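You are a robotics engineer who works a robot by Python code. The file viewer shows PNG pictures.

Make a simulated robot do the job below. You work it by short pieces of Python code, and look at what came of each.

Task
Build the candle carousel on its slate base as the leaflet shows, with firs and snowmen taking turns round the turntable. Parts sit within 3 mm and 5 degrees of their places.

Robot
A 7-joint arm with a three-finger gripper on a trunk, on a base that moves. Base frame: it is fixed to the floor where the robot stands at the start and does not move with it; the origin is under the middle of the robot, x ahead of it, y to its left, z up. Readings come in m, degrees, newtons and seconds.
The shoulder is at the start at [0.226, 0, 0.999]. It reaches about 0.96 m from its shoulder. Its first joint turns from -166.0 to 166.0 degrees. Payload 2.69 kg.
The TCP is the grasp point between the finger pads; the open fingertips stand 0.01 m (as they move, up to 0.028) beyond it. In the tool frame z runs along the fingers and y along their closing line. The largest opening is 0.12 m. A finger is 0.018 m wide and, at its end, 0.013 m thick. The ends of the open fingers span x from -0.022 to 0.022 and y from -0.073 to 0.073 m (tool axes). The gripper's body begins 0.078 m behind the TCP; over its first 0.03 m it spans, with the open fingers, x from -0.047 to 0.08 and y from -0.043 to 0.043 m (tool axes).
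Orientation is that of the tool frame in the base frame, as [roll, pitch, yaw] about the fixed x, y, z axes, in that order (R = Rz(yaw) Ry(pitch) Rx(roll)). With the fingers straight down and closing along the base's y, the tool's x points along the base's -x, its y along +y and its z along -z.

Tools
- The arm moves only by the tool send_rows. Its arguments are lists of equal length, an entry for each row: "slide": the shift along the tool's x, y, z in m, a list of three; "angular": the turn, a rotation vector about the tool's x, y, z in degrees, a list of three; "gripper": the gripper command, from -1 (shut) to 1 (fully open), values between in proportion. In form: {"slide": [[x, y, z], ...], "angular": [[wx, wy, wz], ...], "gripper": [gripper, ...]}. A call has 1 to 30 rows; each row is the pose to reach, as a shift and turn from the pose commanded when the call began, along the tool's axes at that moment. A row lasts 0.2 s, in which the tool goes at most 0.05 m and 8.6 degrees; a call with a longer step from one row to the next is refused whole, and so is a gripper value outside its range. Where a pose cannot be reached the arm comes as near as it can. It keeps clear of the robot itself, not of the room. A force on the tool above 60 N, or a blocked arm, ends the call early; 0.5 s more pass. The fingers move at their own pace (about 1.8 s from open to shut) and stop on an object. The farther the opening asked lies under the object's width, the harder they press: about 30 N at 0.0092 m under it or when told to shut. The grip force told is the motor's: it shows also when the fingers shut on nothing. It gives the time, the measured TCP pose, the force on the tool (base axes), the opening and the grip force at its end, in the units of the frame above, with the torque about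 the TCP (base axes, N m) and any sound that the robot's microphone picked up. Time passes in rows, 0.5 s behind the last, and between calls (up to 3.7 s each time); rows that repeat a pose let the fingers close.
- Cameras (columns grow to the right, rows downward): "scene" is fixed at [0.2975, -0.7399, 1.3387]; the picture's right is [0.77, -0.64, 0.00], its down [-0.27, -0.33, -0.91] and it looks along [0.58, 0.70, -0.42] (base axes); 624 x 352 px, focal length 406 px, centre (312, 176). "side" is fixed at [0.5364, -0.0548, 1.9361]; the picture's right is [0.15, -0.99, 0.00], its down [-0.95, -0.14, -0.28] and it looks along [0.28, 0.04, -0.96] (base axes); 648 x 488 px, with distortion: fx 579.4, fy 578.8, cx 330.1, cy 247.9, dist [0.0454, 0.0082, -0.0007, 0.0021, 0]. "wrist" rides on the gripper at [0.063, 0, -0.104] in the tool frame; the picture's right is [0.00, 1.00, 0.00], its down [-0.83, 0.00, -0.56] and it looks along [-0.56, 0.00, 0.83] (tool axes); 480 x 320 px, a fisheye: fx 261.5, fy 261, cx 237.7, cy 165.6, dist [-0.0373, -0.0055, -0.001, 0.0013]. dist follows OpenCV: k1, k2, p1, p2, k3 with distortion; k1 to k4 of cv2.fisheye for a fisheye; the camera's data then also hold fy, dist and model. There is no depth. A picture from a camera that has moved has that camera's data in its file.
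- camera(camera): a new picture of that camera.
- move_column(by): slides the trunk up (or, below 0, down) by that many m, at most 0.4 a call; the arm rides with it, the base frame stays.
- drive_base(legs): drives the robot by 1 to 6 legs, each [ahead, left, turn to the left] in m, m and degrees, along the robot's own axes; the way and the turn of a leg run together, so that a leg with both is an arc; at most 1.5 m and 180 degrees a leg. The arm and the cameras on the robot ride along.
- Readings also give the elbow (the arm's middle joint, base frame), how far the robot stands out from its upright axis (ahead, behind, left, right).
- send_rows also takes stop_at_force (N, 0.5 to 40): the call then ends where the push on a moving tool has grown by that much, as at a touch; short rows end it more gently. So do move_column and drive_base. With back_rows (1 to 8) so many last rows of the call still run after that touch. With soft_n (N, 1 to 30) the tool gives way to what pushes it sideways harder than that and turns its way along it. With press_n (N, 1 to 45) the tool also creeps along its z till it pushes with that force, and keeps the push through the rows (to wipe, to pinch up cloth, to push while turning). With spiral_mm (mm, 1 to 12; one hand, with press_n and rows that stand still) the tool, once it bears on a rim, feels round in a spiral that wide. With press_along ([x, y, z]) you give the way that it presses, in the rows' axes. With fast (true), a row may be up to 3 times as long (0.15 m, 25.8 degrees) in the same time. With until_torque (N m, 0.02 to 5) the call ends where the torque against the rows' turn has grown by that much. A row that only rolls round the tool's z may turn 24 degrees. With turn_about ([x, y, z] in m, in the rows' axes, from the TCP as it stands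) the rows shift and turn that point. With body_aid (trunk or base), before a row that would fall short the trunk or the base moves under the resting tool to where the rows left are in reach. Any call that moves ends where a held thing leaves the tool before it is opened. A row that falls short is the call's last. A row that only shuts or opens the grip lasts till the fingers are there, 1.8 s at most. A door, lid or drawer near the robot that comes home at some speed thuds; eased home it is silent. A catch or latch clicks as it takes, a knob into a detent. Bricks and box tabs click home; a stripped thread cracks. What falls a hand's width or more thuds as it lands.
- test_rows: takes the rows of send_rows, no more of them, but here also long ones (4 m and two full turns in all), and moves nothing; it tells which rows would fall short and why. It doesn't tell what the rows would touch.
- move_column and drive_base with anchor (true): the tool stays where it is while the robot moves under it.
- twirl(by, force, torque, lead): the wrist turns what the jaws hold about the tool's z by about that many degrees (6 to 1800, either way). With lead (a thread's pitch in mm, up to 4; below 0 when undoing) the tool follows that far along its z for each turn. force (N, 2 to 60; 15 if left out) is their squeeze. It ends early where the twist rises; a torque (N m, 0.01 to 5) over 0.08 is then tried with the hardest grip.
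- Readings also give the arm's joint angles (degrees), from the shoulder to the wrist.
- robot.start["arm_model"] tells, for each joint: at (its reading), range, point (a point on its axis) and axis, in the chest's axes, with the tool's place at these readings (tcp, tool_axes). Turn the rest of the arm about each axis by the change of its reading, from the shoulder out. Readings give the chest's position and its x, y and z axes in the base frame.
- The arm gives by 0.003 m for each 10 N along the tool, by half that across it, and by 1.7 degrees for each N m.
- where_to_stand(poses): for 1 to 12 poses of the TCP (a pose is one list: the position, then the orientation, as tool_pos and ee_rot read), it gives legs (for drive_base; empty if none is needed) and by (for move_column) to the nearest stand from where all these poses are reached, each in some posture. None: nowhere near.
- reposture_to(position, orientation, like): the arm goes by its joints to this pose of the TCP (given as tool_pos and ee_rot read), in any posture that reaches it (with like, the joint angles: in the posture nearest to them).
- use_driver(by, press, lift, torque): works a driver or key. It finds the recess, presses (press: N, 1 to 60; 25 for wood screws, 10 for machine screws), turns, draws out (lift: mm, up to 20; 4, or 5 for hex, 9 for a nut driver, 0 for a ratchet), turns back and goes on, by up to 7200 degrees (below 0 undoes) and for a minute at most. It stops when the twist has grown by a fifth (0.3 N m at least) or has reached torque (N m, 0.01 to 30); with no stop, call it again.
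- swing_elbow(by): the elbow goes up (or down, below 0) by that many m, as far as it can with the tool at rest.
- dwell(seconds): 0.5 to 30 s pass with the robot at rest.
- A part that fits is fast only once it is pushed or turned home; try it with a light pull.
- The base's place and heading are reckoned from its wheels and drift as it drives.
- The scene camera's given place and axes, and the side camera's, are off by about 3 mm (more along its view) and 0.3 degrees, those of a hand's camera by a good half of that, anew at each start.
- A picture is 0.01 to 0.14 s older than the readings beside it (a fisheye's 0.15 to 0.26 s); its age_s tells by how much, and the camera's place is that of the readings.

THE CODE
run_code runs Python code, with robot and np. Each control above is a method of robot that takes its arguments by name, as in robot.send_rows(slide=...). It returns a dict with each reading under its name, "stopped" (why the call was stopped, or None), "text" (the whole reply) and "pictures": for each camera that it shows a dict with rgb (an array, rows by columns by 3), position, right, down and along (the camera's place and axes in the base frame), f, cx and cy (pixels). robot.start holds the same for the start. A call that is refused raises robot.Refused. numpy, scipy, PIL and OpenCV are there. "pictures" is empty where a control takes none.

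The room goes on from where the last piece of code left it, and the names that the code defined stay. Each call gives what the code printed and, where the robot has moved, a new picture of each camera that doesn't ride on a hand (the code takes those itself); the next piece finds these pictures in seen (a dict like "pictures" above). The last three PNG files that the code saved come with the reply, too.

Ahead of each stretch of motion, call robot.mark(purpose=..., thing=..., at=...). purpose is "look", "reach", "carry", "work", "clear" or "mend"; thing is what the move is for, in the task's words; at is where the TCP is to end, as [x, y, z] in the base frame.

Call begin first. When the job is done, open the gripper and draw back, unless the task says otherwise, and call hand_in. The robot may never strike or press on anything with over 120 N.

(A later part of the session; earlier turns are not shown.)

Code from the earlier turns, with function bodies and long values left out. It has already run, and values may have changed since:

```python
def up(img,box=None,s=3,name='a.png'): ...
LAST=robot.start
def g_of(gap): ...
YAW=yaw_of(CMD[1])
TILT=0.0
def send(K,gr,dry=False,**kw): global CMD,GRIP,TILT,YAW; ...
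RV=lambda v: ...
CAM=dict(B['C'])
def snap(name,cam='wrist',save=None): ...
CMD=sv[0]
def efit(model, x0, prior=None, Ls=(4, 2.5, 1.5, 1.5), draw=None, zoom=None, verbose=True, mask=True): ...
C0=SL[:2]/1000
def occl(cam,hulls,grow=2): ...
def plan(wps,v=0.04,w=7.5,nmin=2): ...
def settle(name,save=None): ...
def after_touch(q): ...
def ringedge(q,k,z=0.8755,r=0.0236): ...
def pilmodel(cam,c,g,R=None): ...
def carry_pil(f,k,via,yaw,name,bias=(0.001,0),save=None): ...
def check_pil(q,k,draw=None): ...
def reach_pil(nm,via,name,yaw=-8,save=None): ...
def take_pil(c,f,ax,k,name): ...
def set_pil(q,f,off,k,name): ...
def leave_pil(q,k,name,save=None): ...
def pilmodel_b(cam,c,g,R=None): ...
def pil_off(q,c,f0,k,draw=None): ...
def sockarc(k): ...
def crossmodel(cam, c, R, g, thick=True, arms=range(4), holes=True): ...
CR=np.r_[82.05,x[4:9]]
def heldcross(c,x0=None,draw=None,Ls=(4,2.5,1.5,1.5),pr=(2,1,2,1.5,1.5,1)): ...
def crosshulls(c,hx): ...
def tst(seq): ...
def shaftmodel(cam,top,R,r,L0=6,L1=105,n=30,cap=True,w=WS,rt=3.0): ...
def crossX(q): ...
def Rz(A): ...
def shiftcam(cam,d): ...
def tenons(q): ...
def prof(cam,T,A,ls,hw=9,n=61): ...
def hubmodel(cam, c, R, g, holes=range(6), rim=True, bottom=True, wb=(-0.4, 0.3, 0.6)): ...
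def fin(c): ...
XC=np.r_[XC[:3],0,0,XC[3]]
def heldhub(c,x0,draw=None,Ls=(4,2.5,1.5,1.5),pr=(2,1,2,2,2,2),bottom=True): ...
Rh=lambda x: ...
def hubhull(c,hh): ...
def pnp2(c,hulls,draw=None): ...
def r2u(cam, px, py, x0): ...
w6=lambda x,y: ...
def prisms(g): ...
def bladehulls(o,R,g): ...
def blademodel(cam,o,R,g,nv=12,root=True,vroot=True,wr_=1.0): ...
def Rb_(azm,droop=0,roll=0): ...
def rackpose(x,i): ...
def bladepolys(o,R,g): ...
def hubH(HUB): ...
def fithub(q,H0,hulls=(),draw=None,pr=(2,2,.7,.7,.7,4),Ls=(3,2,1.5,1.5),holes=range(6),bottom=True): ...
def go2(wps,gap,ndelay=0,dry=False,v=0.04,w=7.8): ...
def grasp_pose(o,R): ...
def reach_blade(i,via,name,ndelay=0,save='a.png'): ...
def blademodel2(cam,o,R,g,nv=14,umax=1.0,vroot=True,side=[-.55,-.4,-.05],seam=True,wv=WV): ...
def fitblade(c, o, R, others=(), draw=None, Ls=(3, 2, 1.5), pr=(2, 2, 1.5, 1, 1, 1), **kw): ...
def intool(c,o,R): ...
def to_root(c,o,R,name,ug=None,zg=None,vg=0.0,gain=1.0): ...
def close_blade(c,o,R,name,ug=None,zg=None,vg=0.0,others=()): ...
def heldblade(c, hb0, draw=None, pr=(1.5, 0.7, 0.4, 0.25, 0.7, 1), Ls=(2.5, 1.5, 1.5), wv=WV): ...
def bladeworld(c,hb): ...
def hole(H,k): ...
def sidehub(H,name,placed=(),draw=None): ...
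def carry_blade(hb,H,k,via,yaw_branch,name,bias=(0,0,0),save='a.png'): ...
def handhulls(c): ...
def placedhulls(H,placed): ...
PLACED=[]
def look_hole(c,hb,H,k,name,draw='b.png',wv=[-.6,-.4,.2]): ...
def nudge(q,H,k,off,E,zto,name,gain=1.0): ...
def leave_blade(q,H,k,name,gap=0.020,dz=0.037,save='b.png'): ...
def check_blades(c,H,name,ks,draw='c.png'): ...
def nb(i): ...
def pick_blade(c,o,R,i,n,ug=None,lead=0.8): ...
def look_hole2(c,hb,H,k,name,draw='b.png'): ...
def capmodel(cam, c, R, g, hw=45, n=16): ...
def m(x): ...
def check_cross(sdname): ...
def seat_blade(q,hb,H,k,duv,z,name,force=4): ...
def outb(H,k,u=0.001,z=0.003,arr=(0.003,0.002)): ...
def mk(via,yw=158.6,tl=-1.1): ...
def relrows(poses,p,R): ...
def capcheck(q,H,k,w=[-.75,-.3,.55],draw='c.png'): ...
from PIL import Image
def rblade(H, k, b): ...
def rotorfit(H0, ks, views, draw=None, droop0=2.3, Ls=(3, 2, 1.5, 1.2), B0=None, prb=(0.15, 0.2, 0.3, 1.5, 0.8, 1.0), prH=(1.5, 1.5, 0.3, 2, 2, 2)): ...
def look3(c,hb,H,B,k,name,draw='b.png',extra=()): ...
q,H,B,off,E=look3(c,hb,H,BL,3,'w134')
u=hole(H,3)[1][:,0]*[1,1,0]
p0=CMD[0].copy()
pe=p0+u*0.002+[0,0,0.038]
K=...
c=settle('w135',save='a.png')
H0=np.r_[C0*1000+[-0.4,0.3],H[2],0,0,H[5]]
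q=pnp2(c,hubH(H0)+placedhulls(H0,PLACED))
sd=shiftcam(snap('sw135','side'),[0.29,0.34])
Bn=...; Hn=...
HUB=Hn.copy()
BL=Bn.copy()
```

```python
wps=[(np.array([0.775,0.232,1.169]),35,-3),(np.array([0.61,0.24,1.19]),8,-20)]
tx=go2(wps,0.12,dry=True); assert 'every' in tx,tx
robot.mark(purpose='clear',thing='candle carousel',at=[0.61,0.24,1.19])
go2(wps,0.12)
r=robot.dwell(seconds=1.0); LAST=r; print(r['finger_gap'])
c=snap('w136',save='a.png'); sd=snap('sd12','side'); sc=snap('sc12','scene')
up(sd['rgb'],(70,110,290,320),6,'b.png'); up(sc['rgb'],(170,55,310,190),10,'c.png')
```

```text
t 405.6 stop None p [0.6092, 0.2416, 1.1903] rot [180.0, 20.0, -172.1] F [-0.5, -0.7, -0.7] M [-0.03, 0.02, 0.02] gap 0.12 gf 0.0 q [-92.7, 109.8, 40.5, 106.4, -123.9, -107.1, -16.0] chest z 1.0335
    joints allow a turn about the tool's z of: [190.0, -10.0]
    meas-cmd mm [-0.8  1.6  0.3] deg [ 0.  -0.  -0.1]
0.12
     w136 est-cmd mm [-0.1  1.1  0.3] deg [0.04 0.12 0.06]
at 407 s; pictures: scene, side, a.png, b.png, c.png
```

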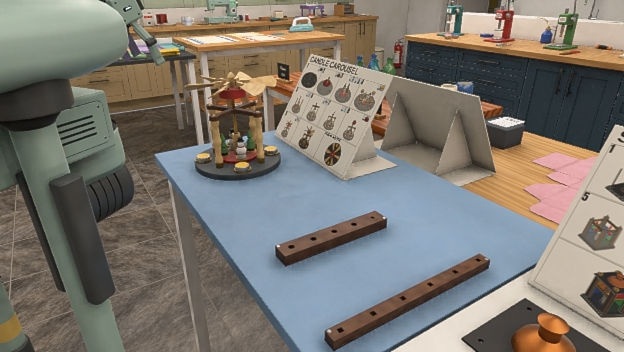

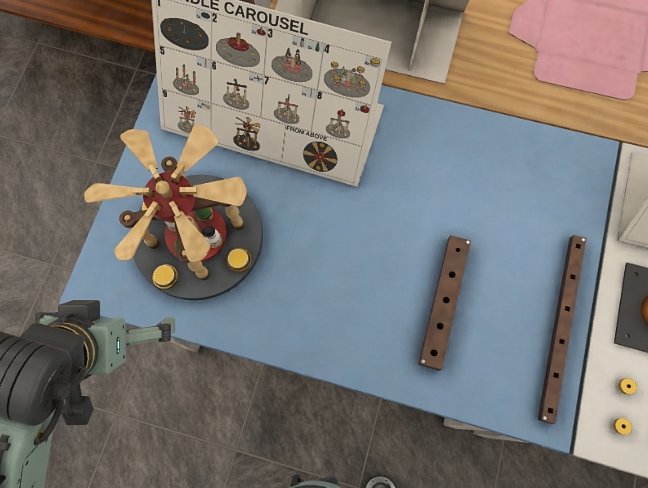

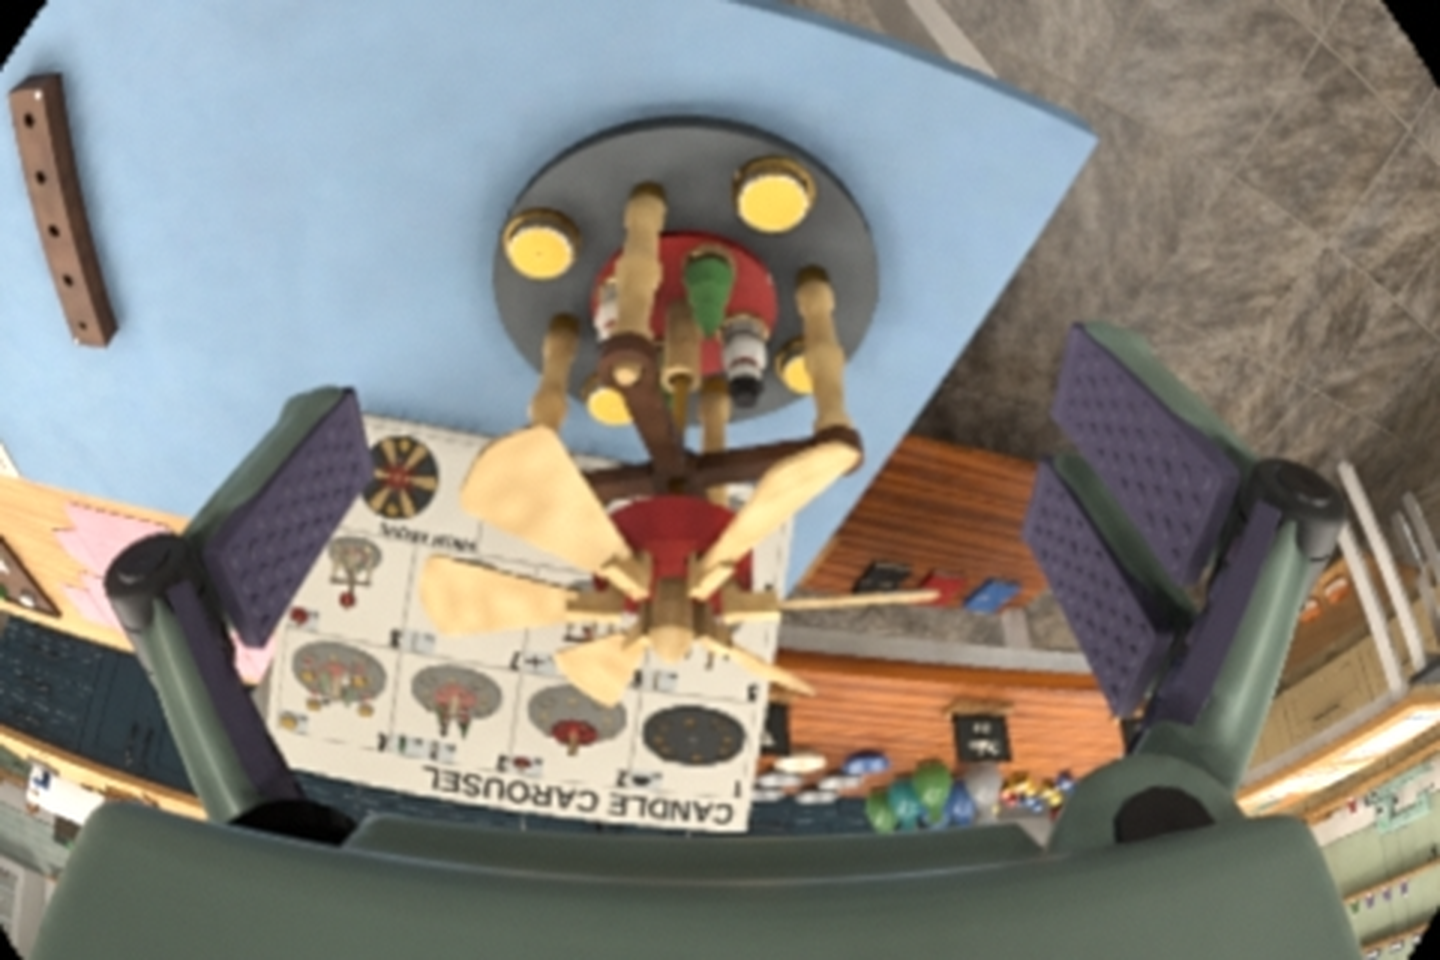

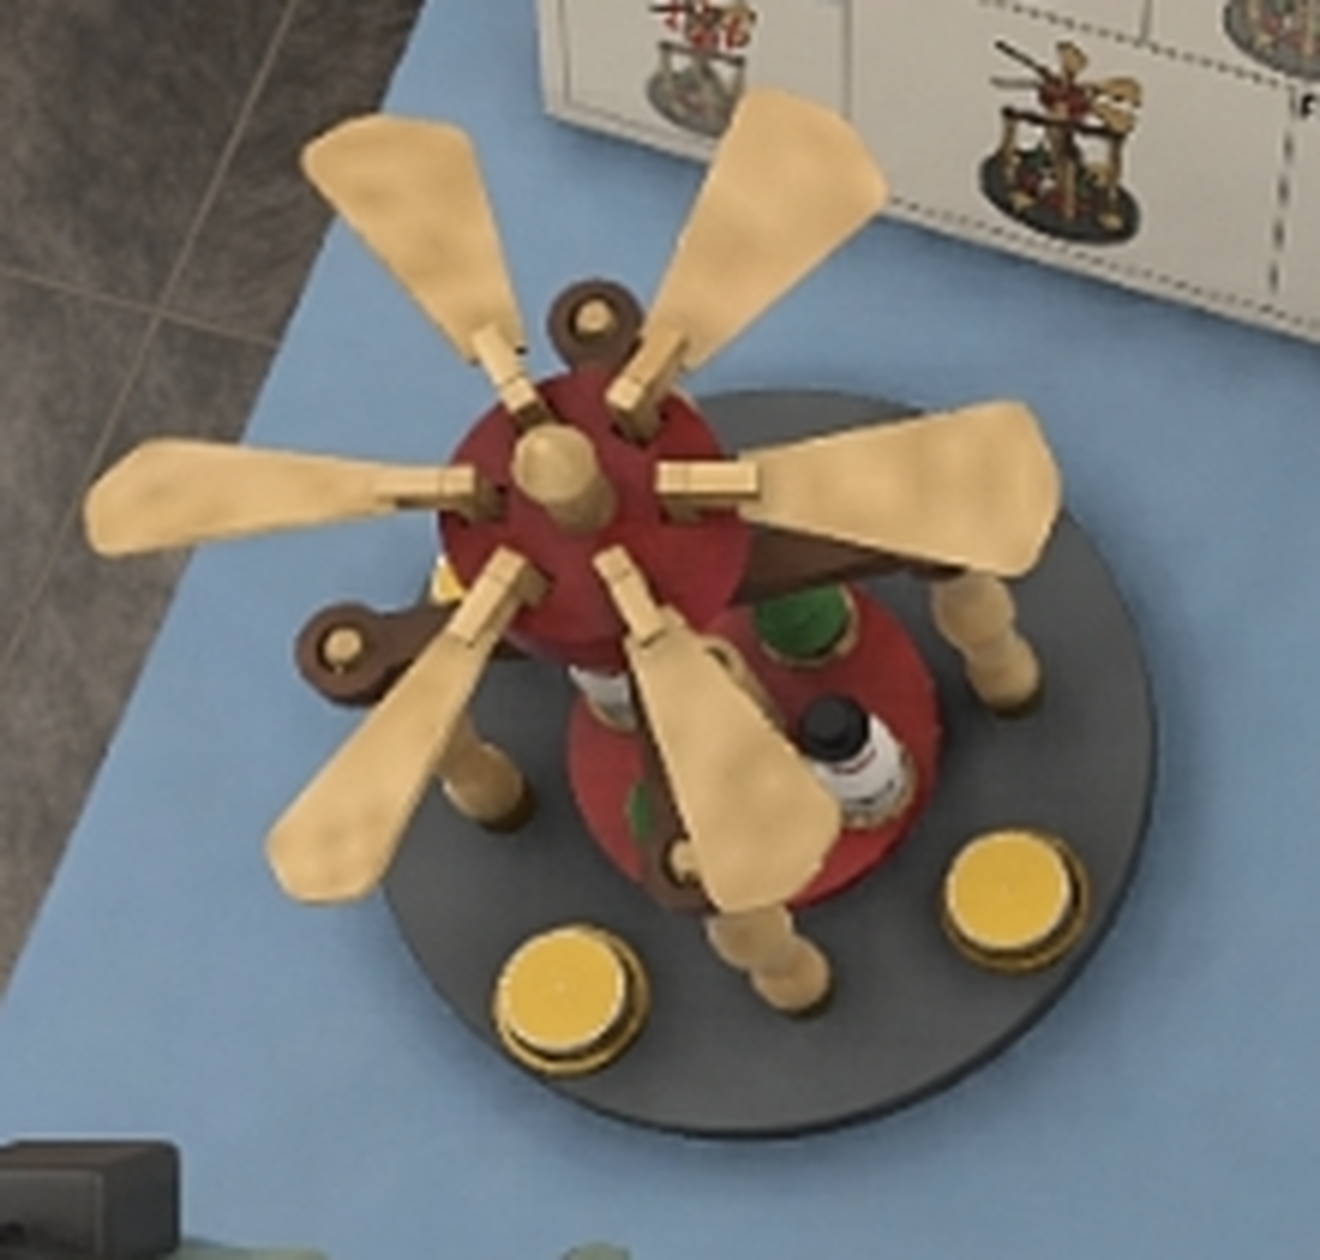

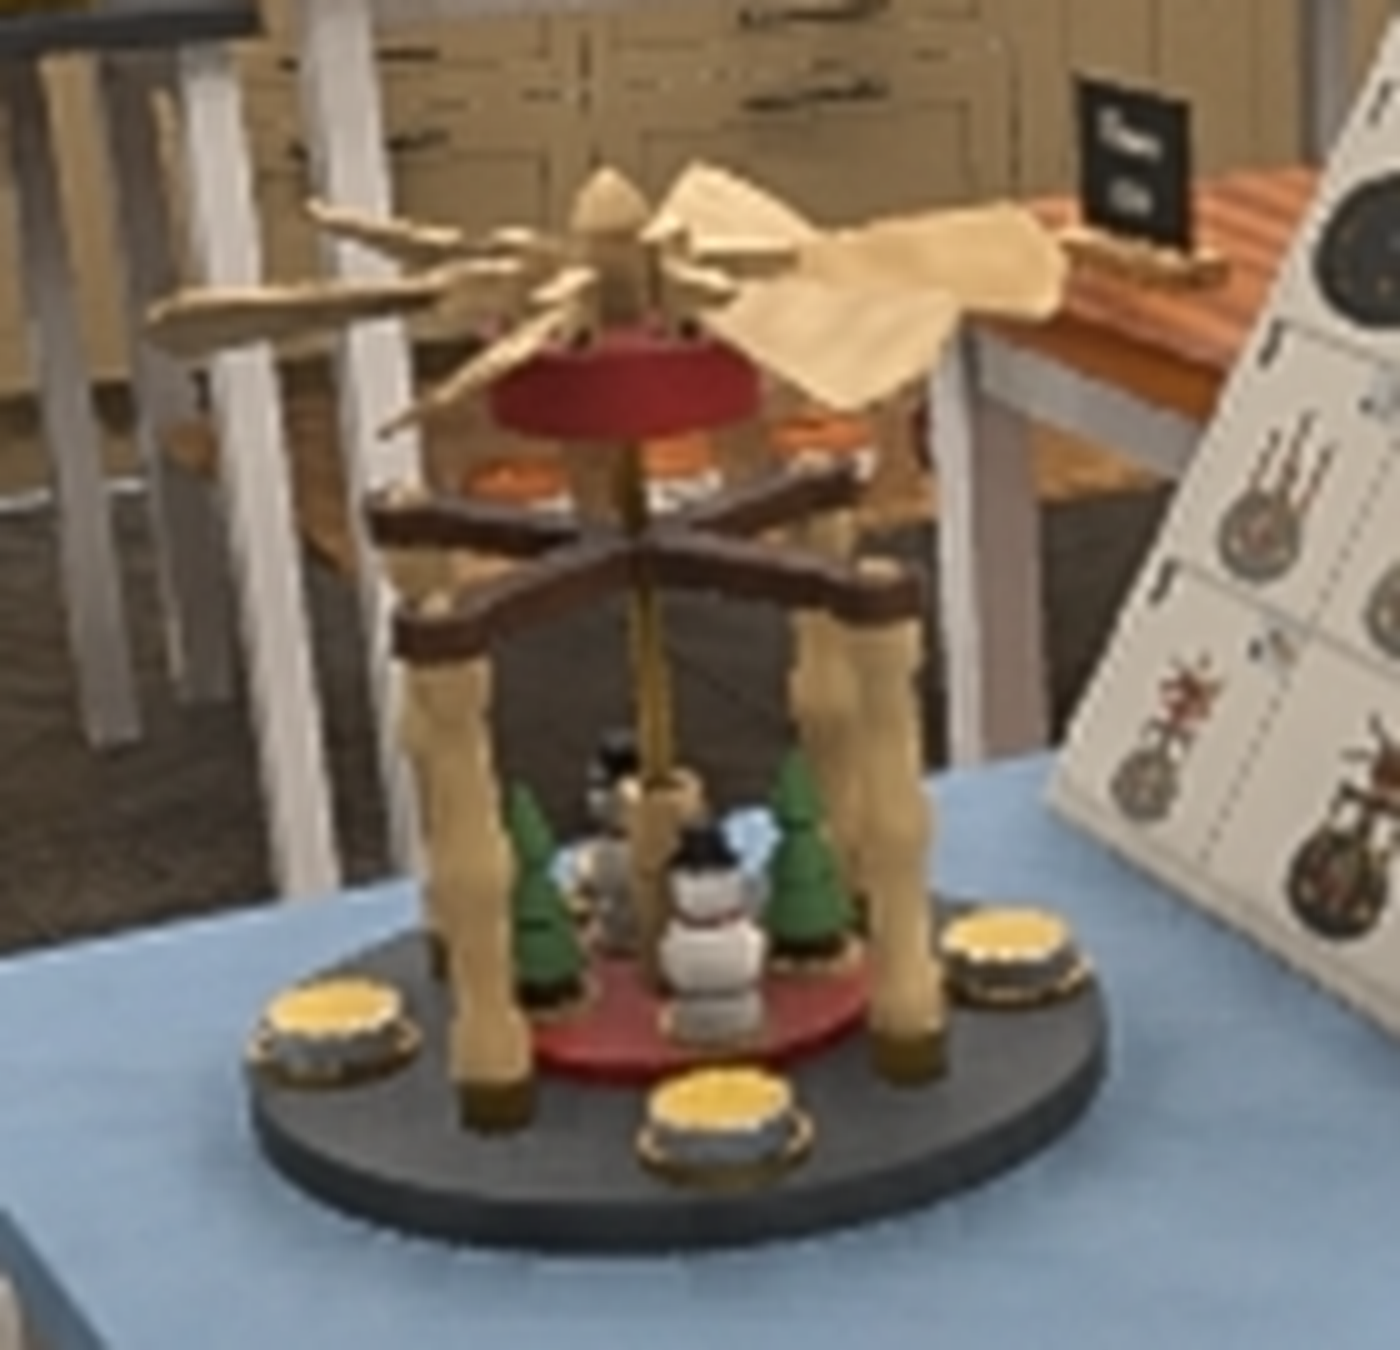

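```python
q2=pnp2(c,hubH(HUB)+placedhulls(HUB,PLACED),draw='c.png'); sdd=shiftcam(sd,[0.29,0.34])
Hf,Bf,Df=rotorfit(HUB,PLACED,[(CAM['w135'],[],'w',0.5),(q2,[],'c',0.8),(sdd,[],'s',0.2)][::2]+[(q2,[],'w',0.8)],draw='a.png',Ls=(3,2,1.5,1.2),B0=BL,droop0=2.5,prb=(.15,.2,1.0,1.5,.8,1.),prH=(1.5,1.5,.3,2,2,4))
print('total blade angles',np.round(np.linalg.norm(Bf[:,3:],axis=1),2))
sdd['occ']=occl(sdd,hubH(Hf)+placedhulls(Hf,PLACED),1)
x=efit(lambda x:crossmodel(sdd,np.r_[x[:2],XC[2]]/1000,RV([0,0,x[2]]),CR,holes=False),np.r_[XC[:2],XC[5]],np.array([2,2,1.]),Ls=(2,1.5,1.2),verbose=False); print('cross off',np.round(x[:2]-C0*1000,2),round(x[2],2))
im=Image.fromarray(c['rgb']).rotate(180).crop((170,30,410,300)).resize((1440,1620),Image.LANCZOS); im.resize((1200,1350),Image.LANCZOS).save('b.png')
```

```text
fit n 86 mad px 0.18 inl 0.92 x [-0.25  0.16  1.27  0.09  0.06  0.06] sd [0.38 0.31 0.4  0.05 0.06 0.07]
   true-cmd mm [-0.32  1.22  1.6 ]
hub off [-0.26 -0.08] z 1084.39 tilt [-0.24  0.17] phase 39.07 shifts [[0.31, -0.46, 0.34], [0.08, -0.1, 0.0], [1.2, -0.17, -0.09]]
  blade 2 [ 0.1   0.21  0.4  -0.45  3.56 -0.18]
  blade 1 [ 0.12  0.04 -1.84  1.18  3.68 -0.6 ]
  blade 0 [-0.02 -0.07  0.15 -0.66  2.25  0.12]
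  blade 5 [-0.23  0.    0.53  0.45  2.34 -0.25]
  blade 4 [-0.09 -0.13  0.46 -0.4   2.85 -0.13]
  blade 3 [-0.25  0.07 -0.02 -0.27  3.27 -0.02]
total blade angles [3.59 3.91 2.35 2.4  2.88 3.28]
cross off [-0.21  0.81] 22.04
at 407 s; pictures: c.png, a.png, b.png
```

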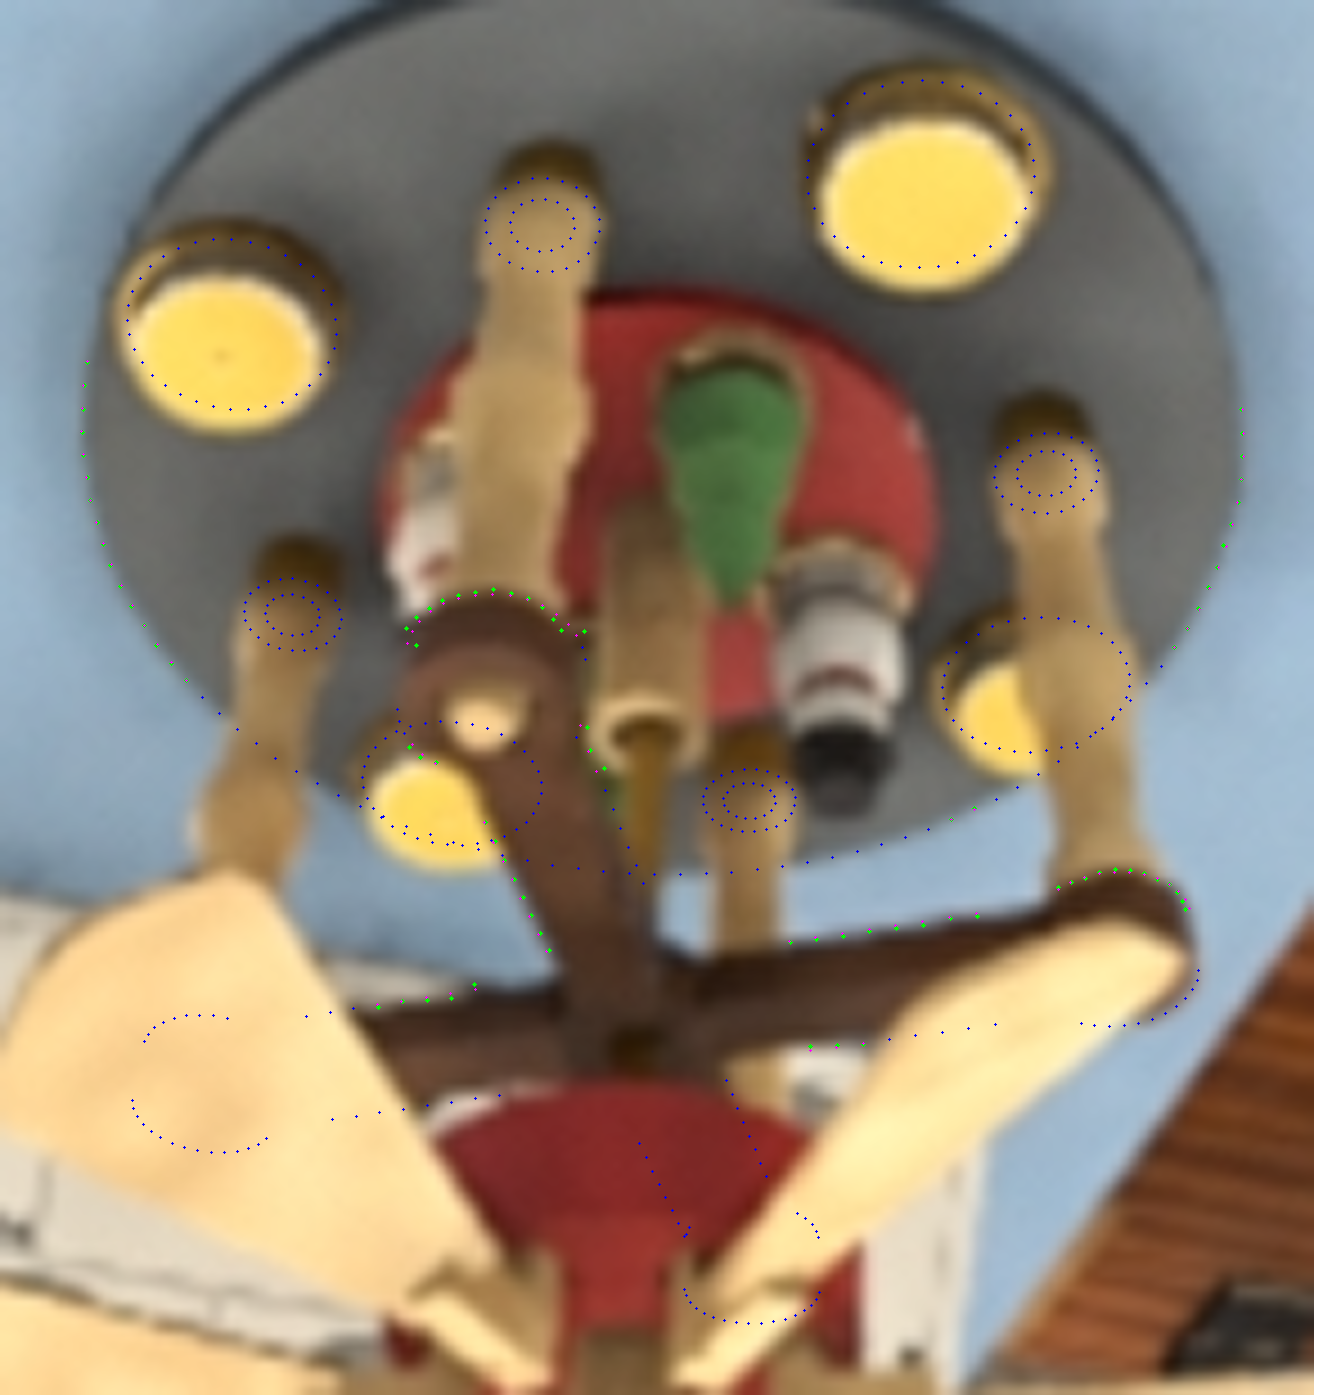

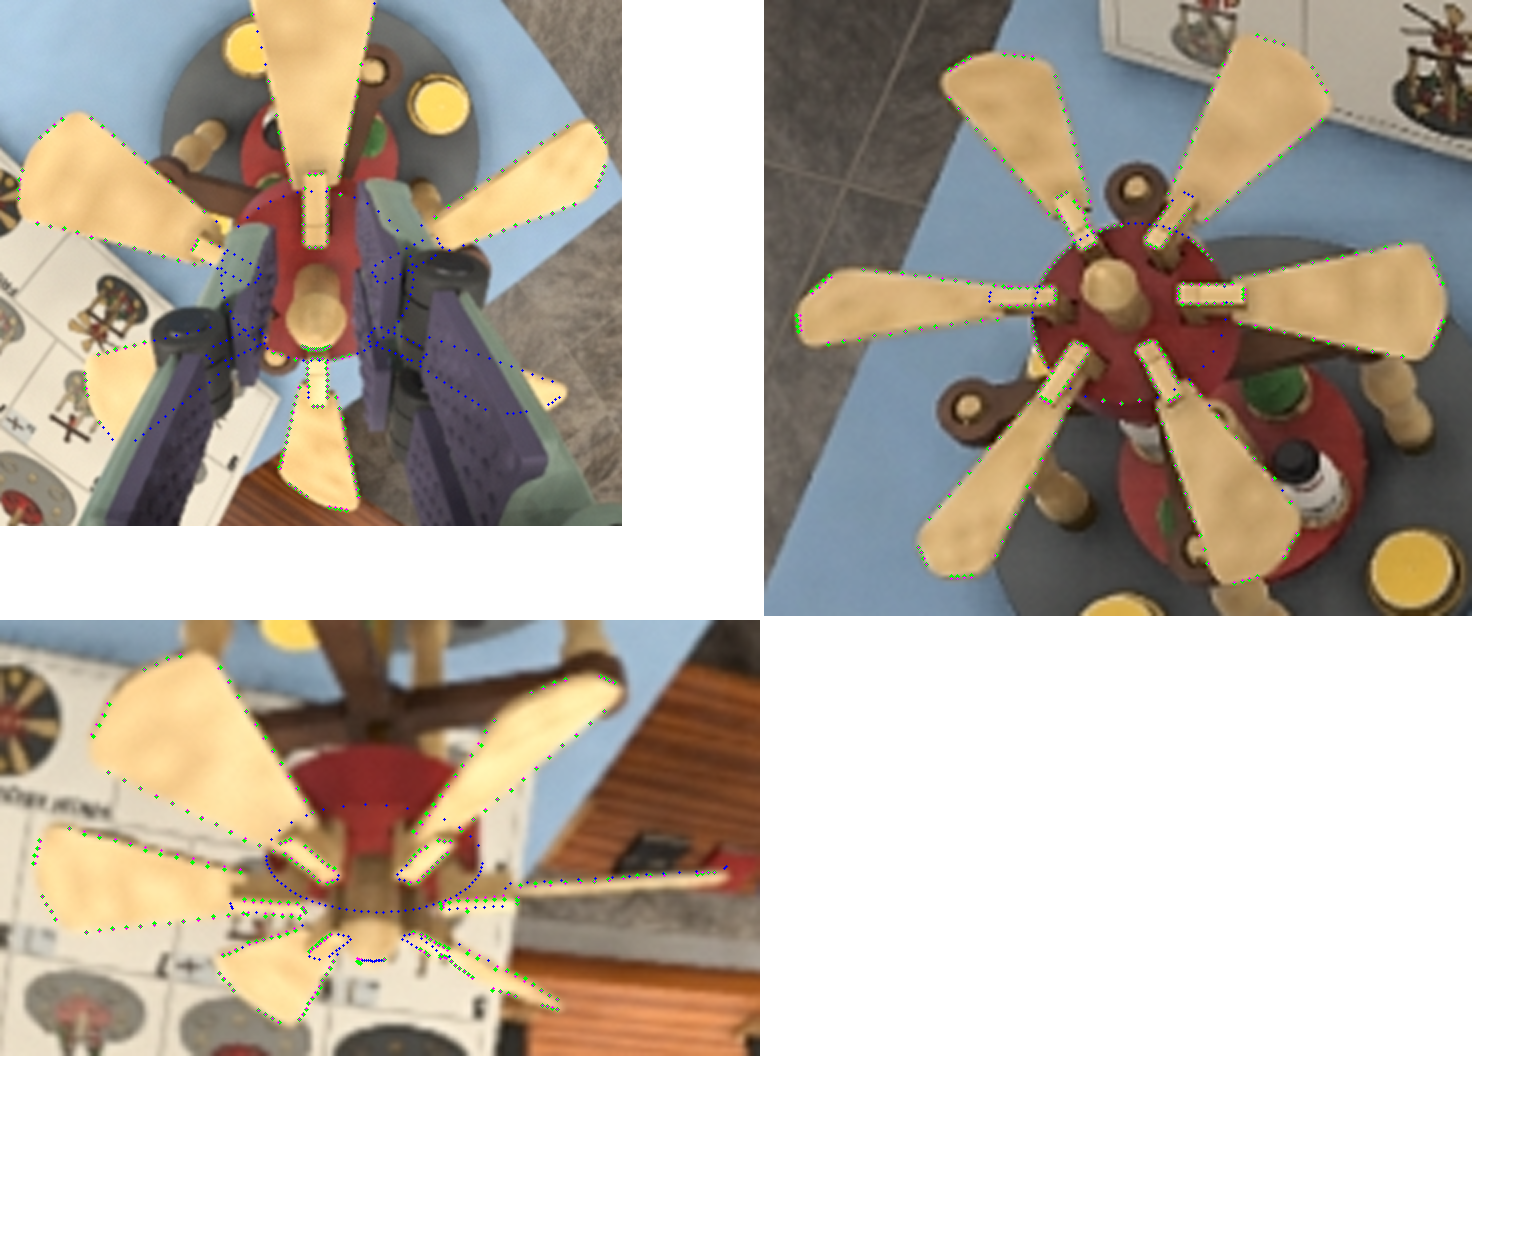

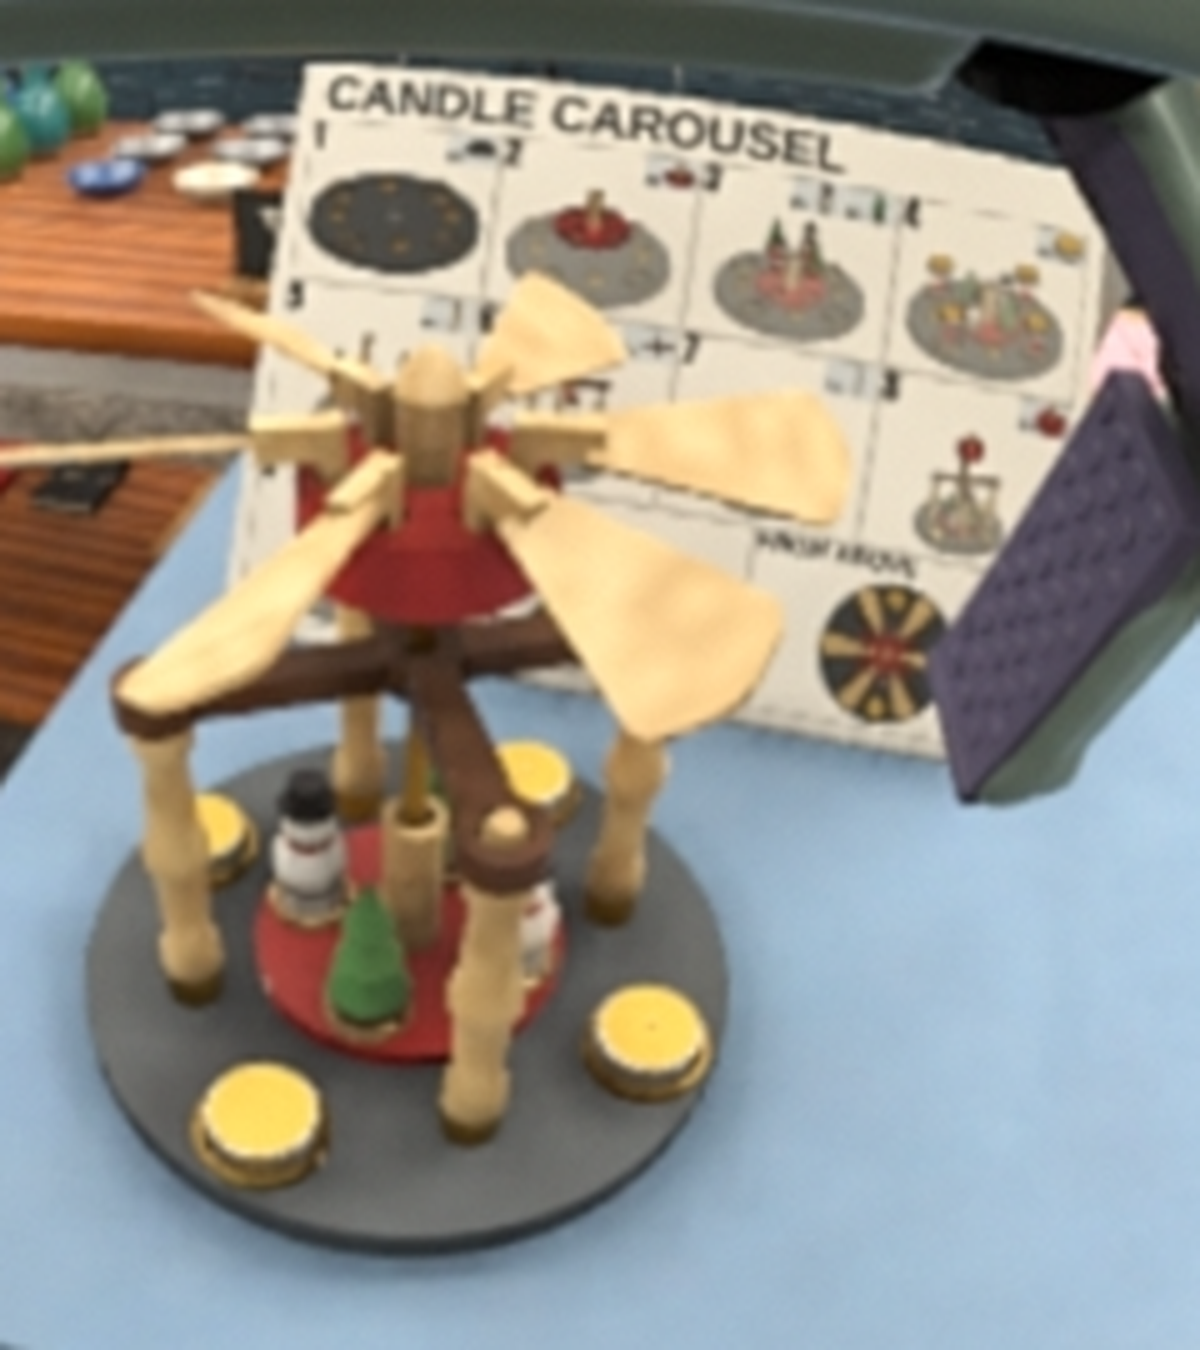

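Request:
hand_in()

```text
Handed in.
```

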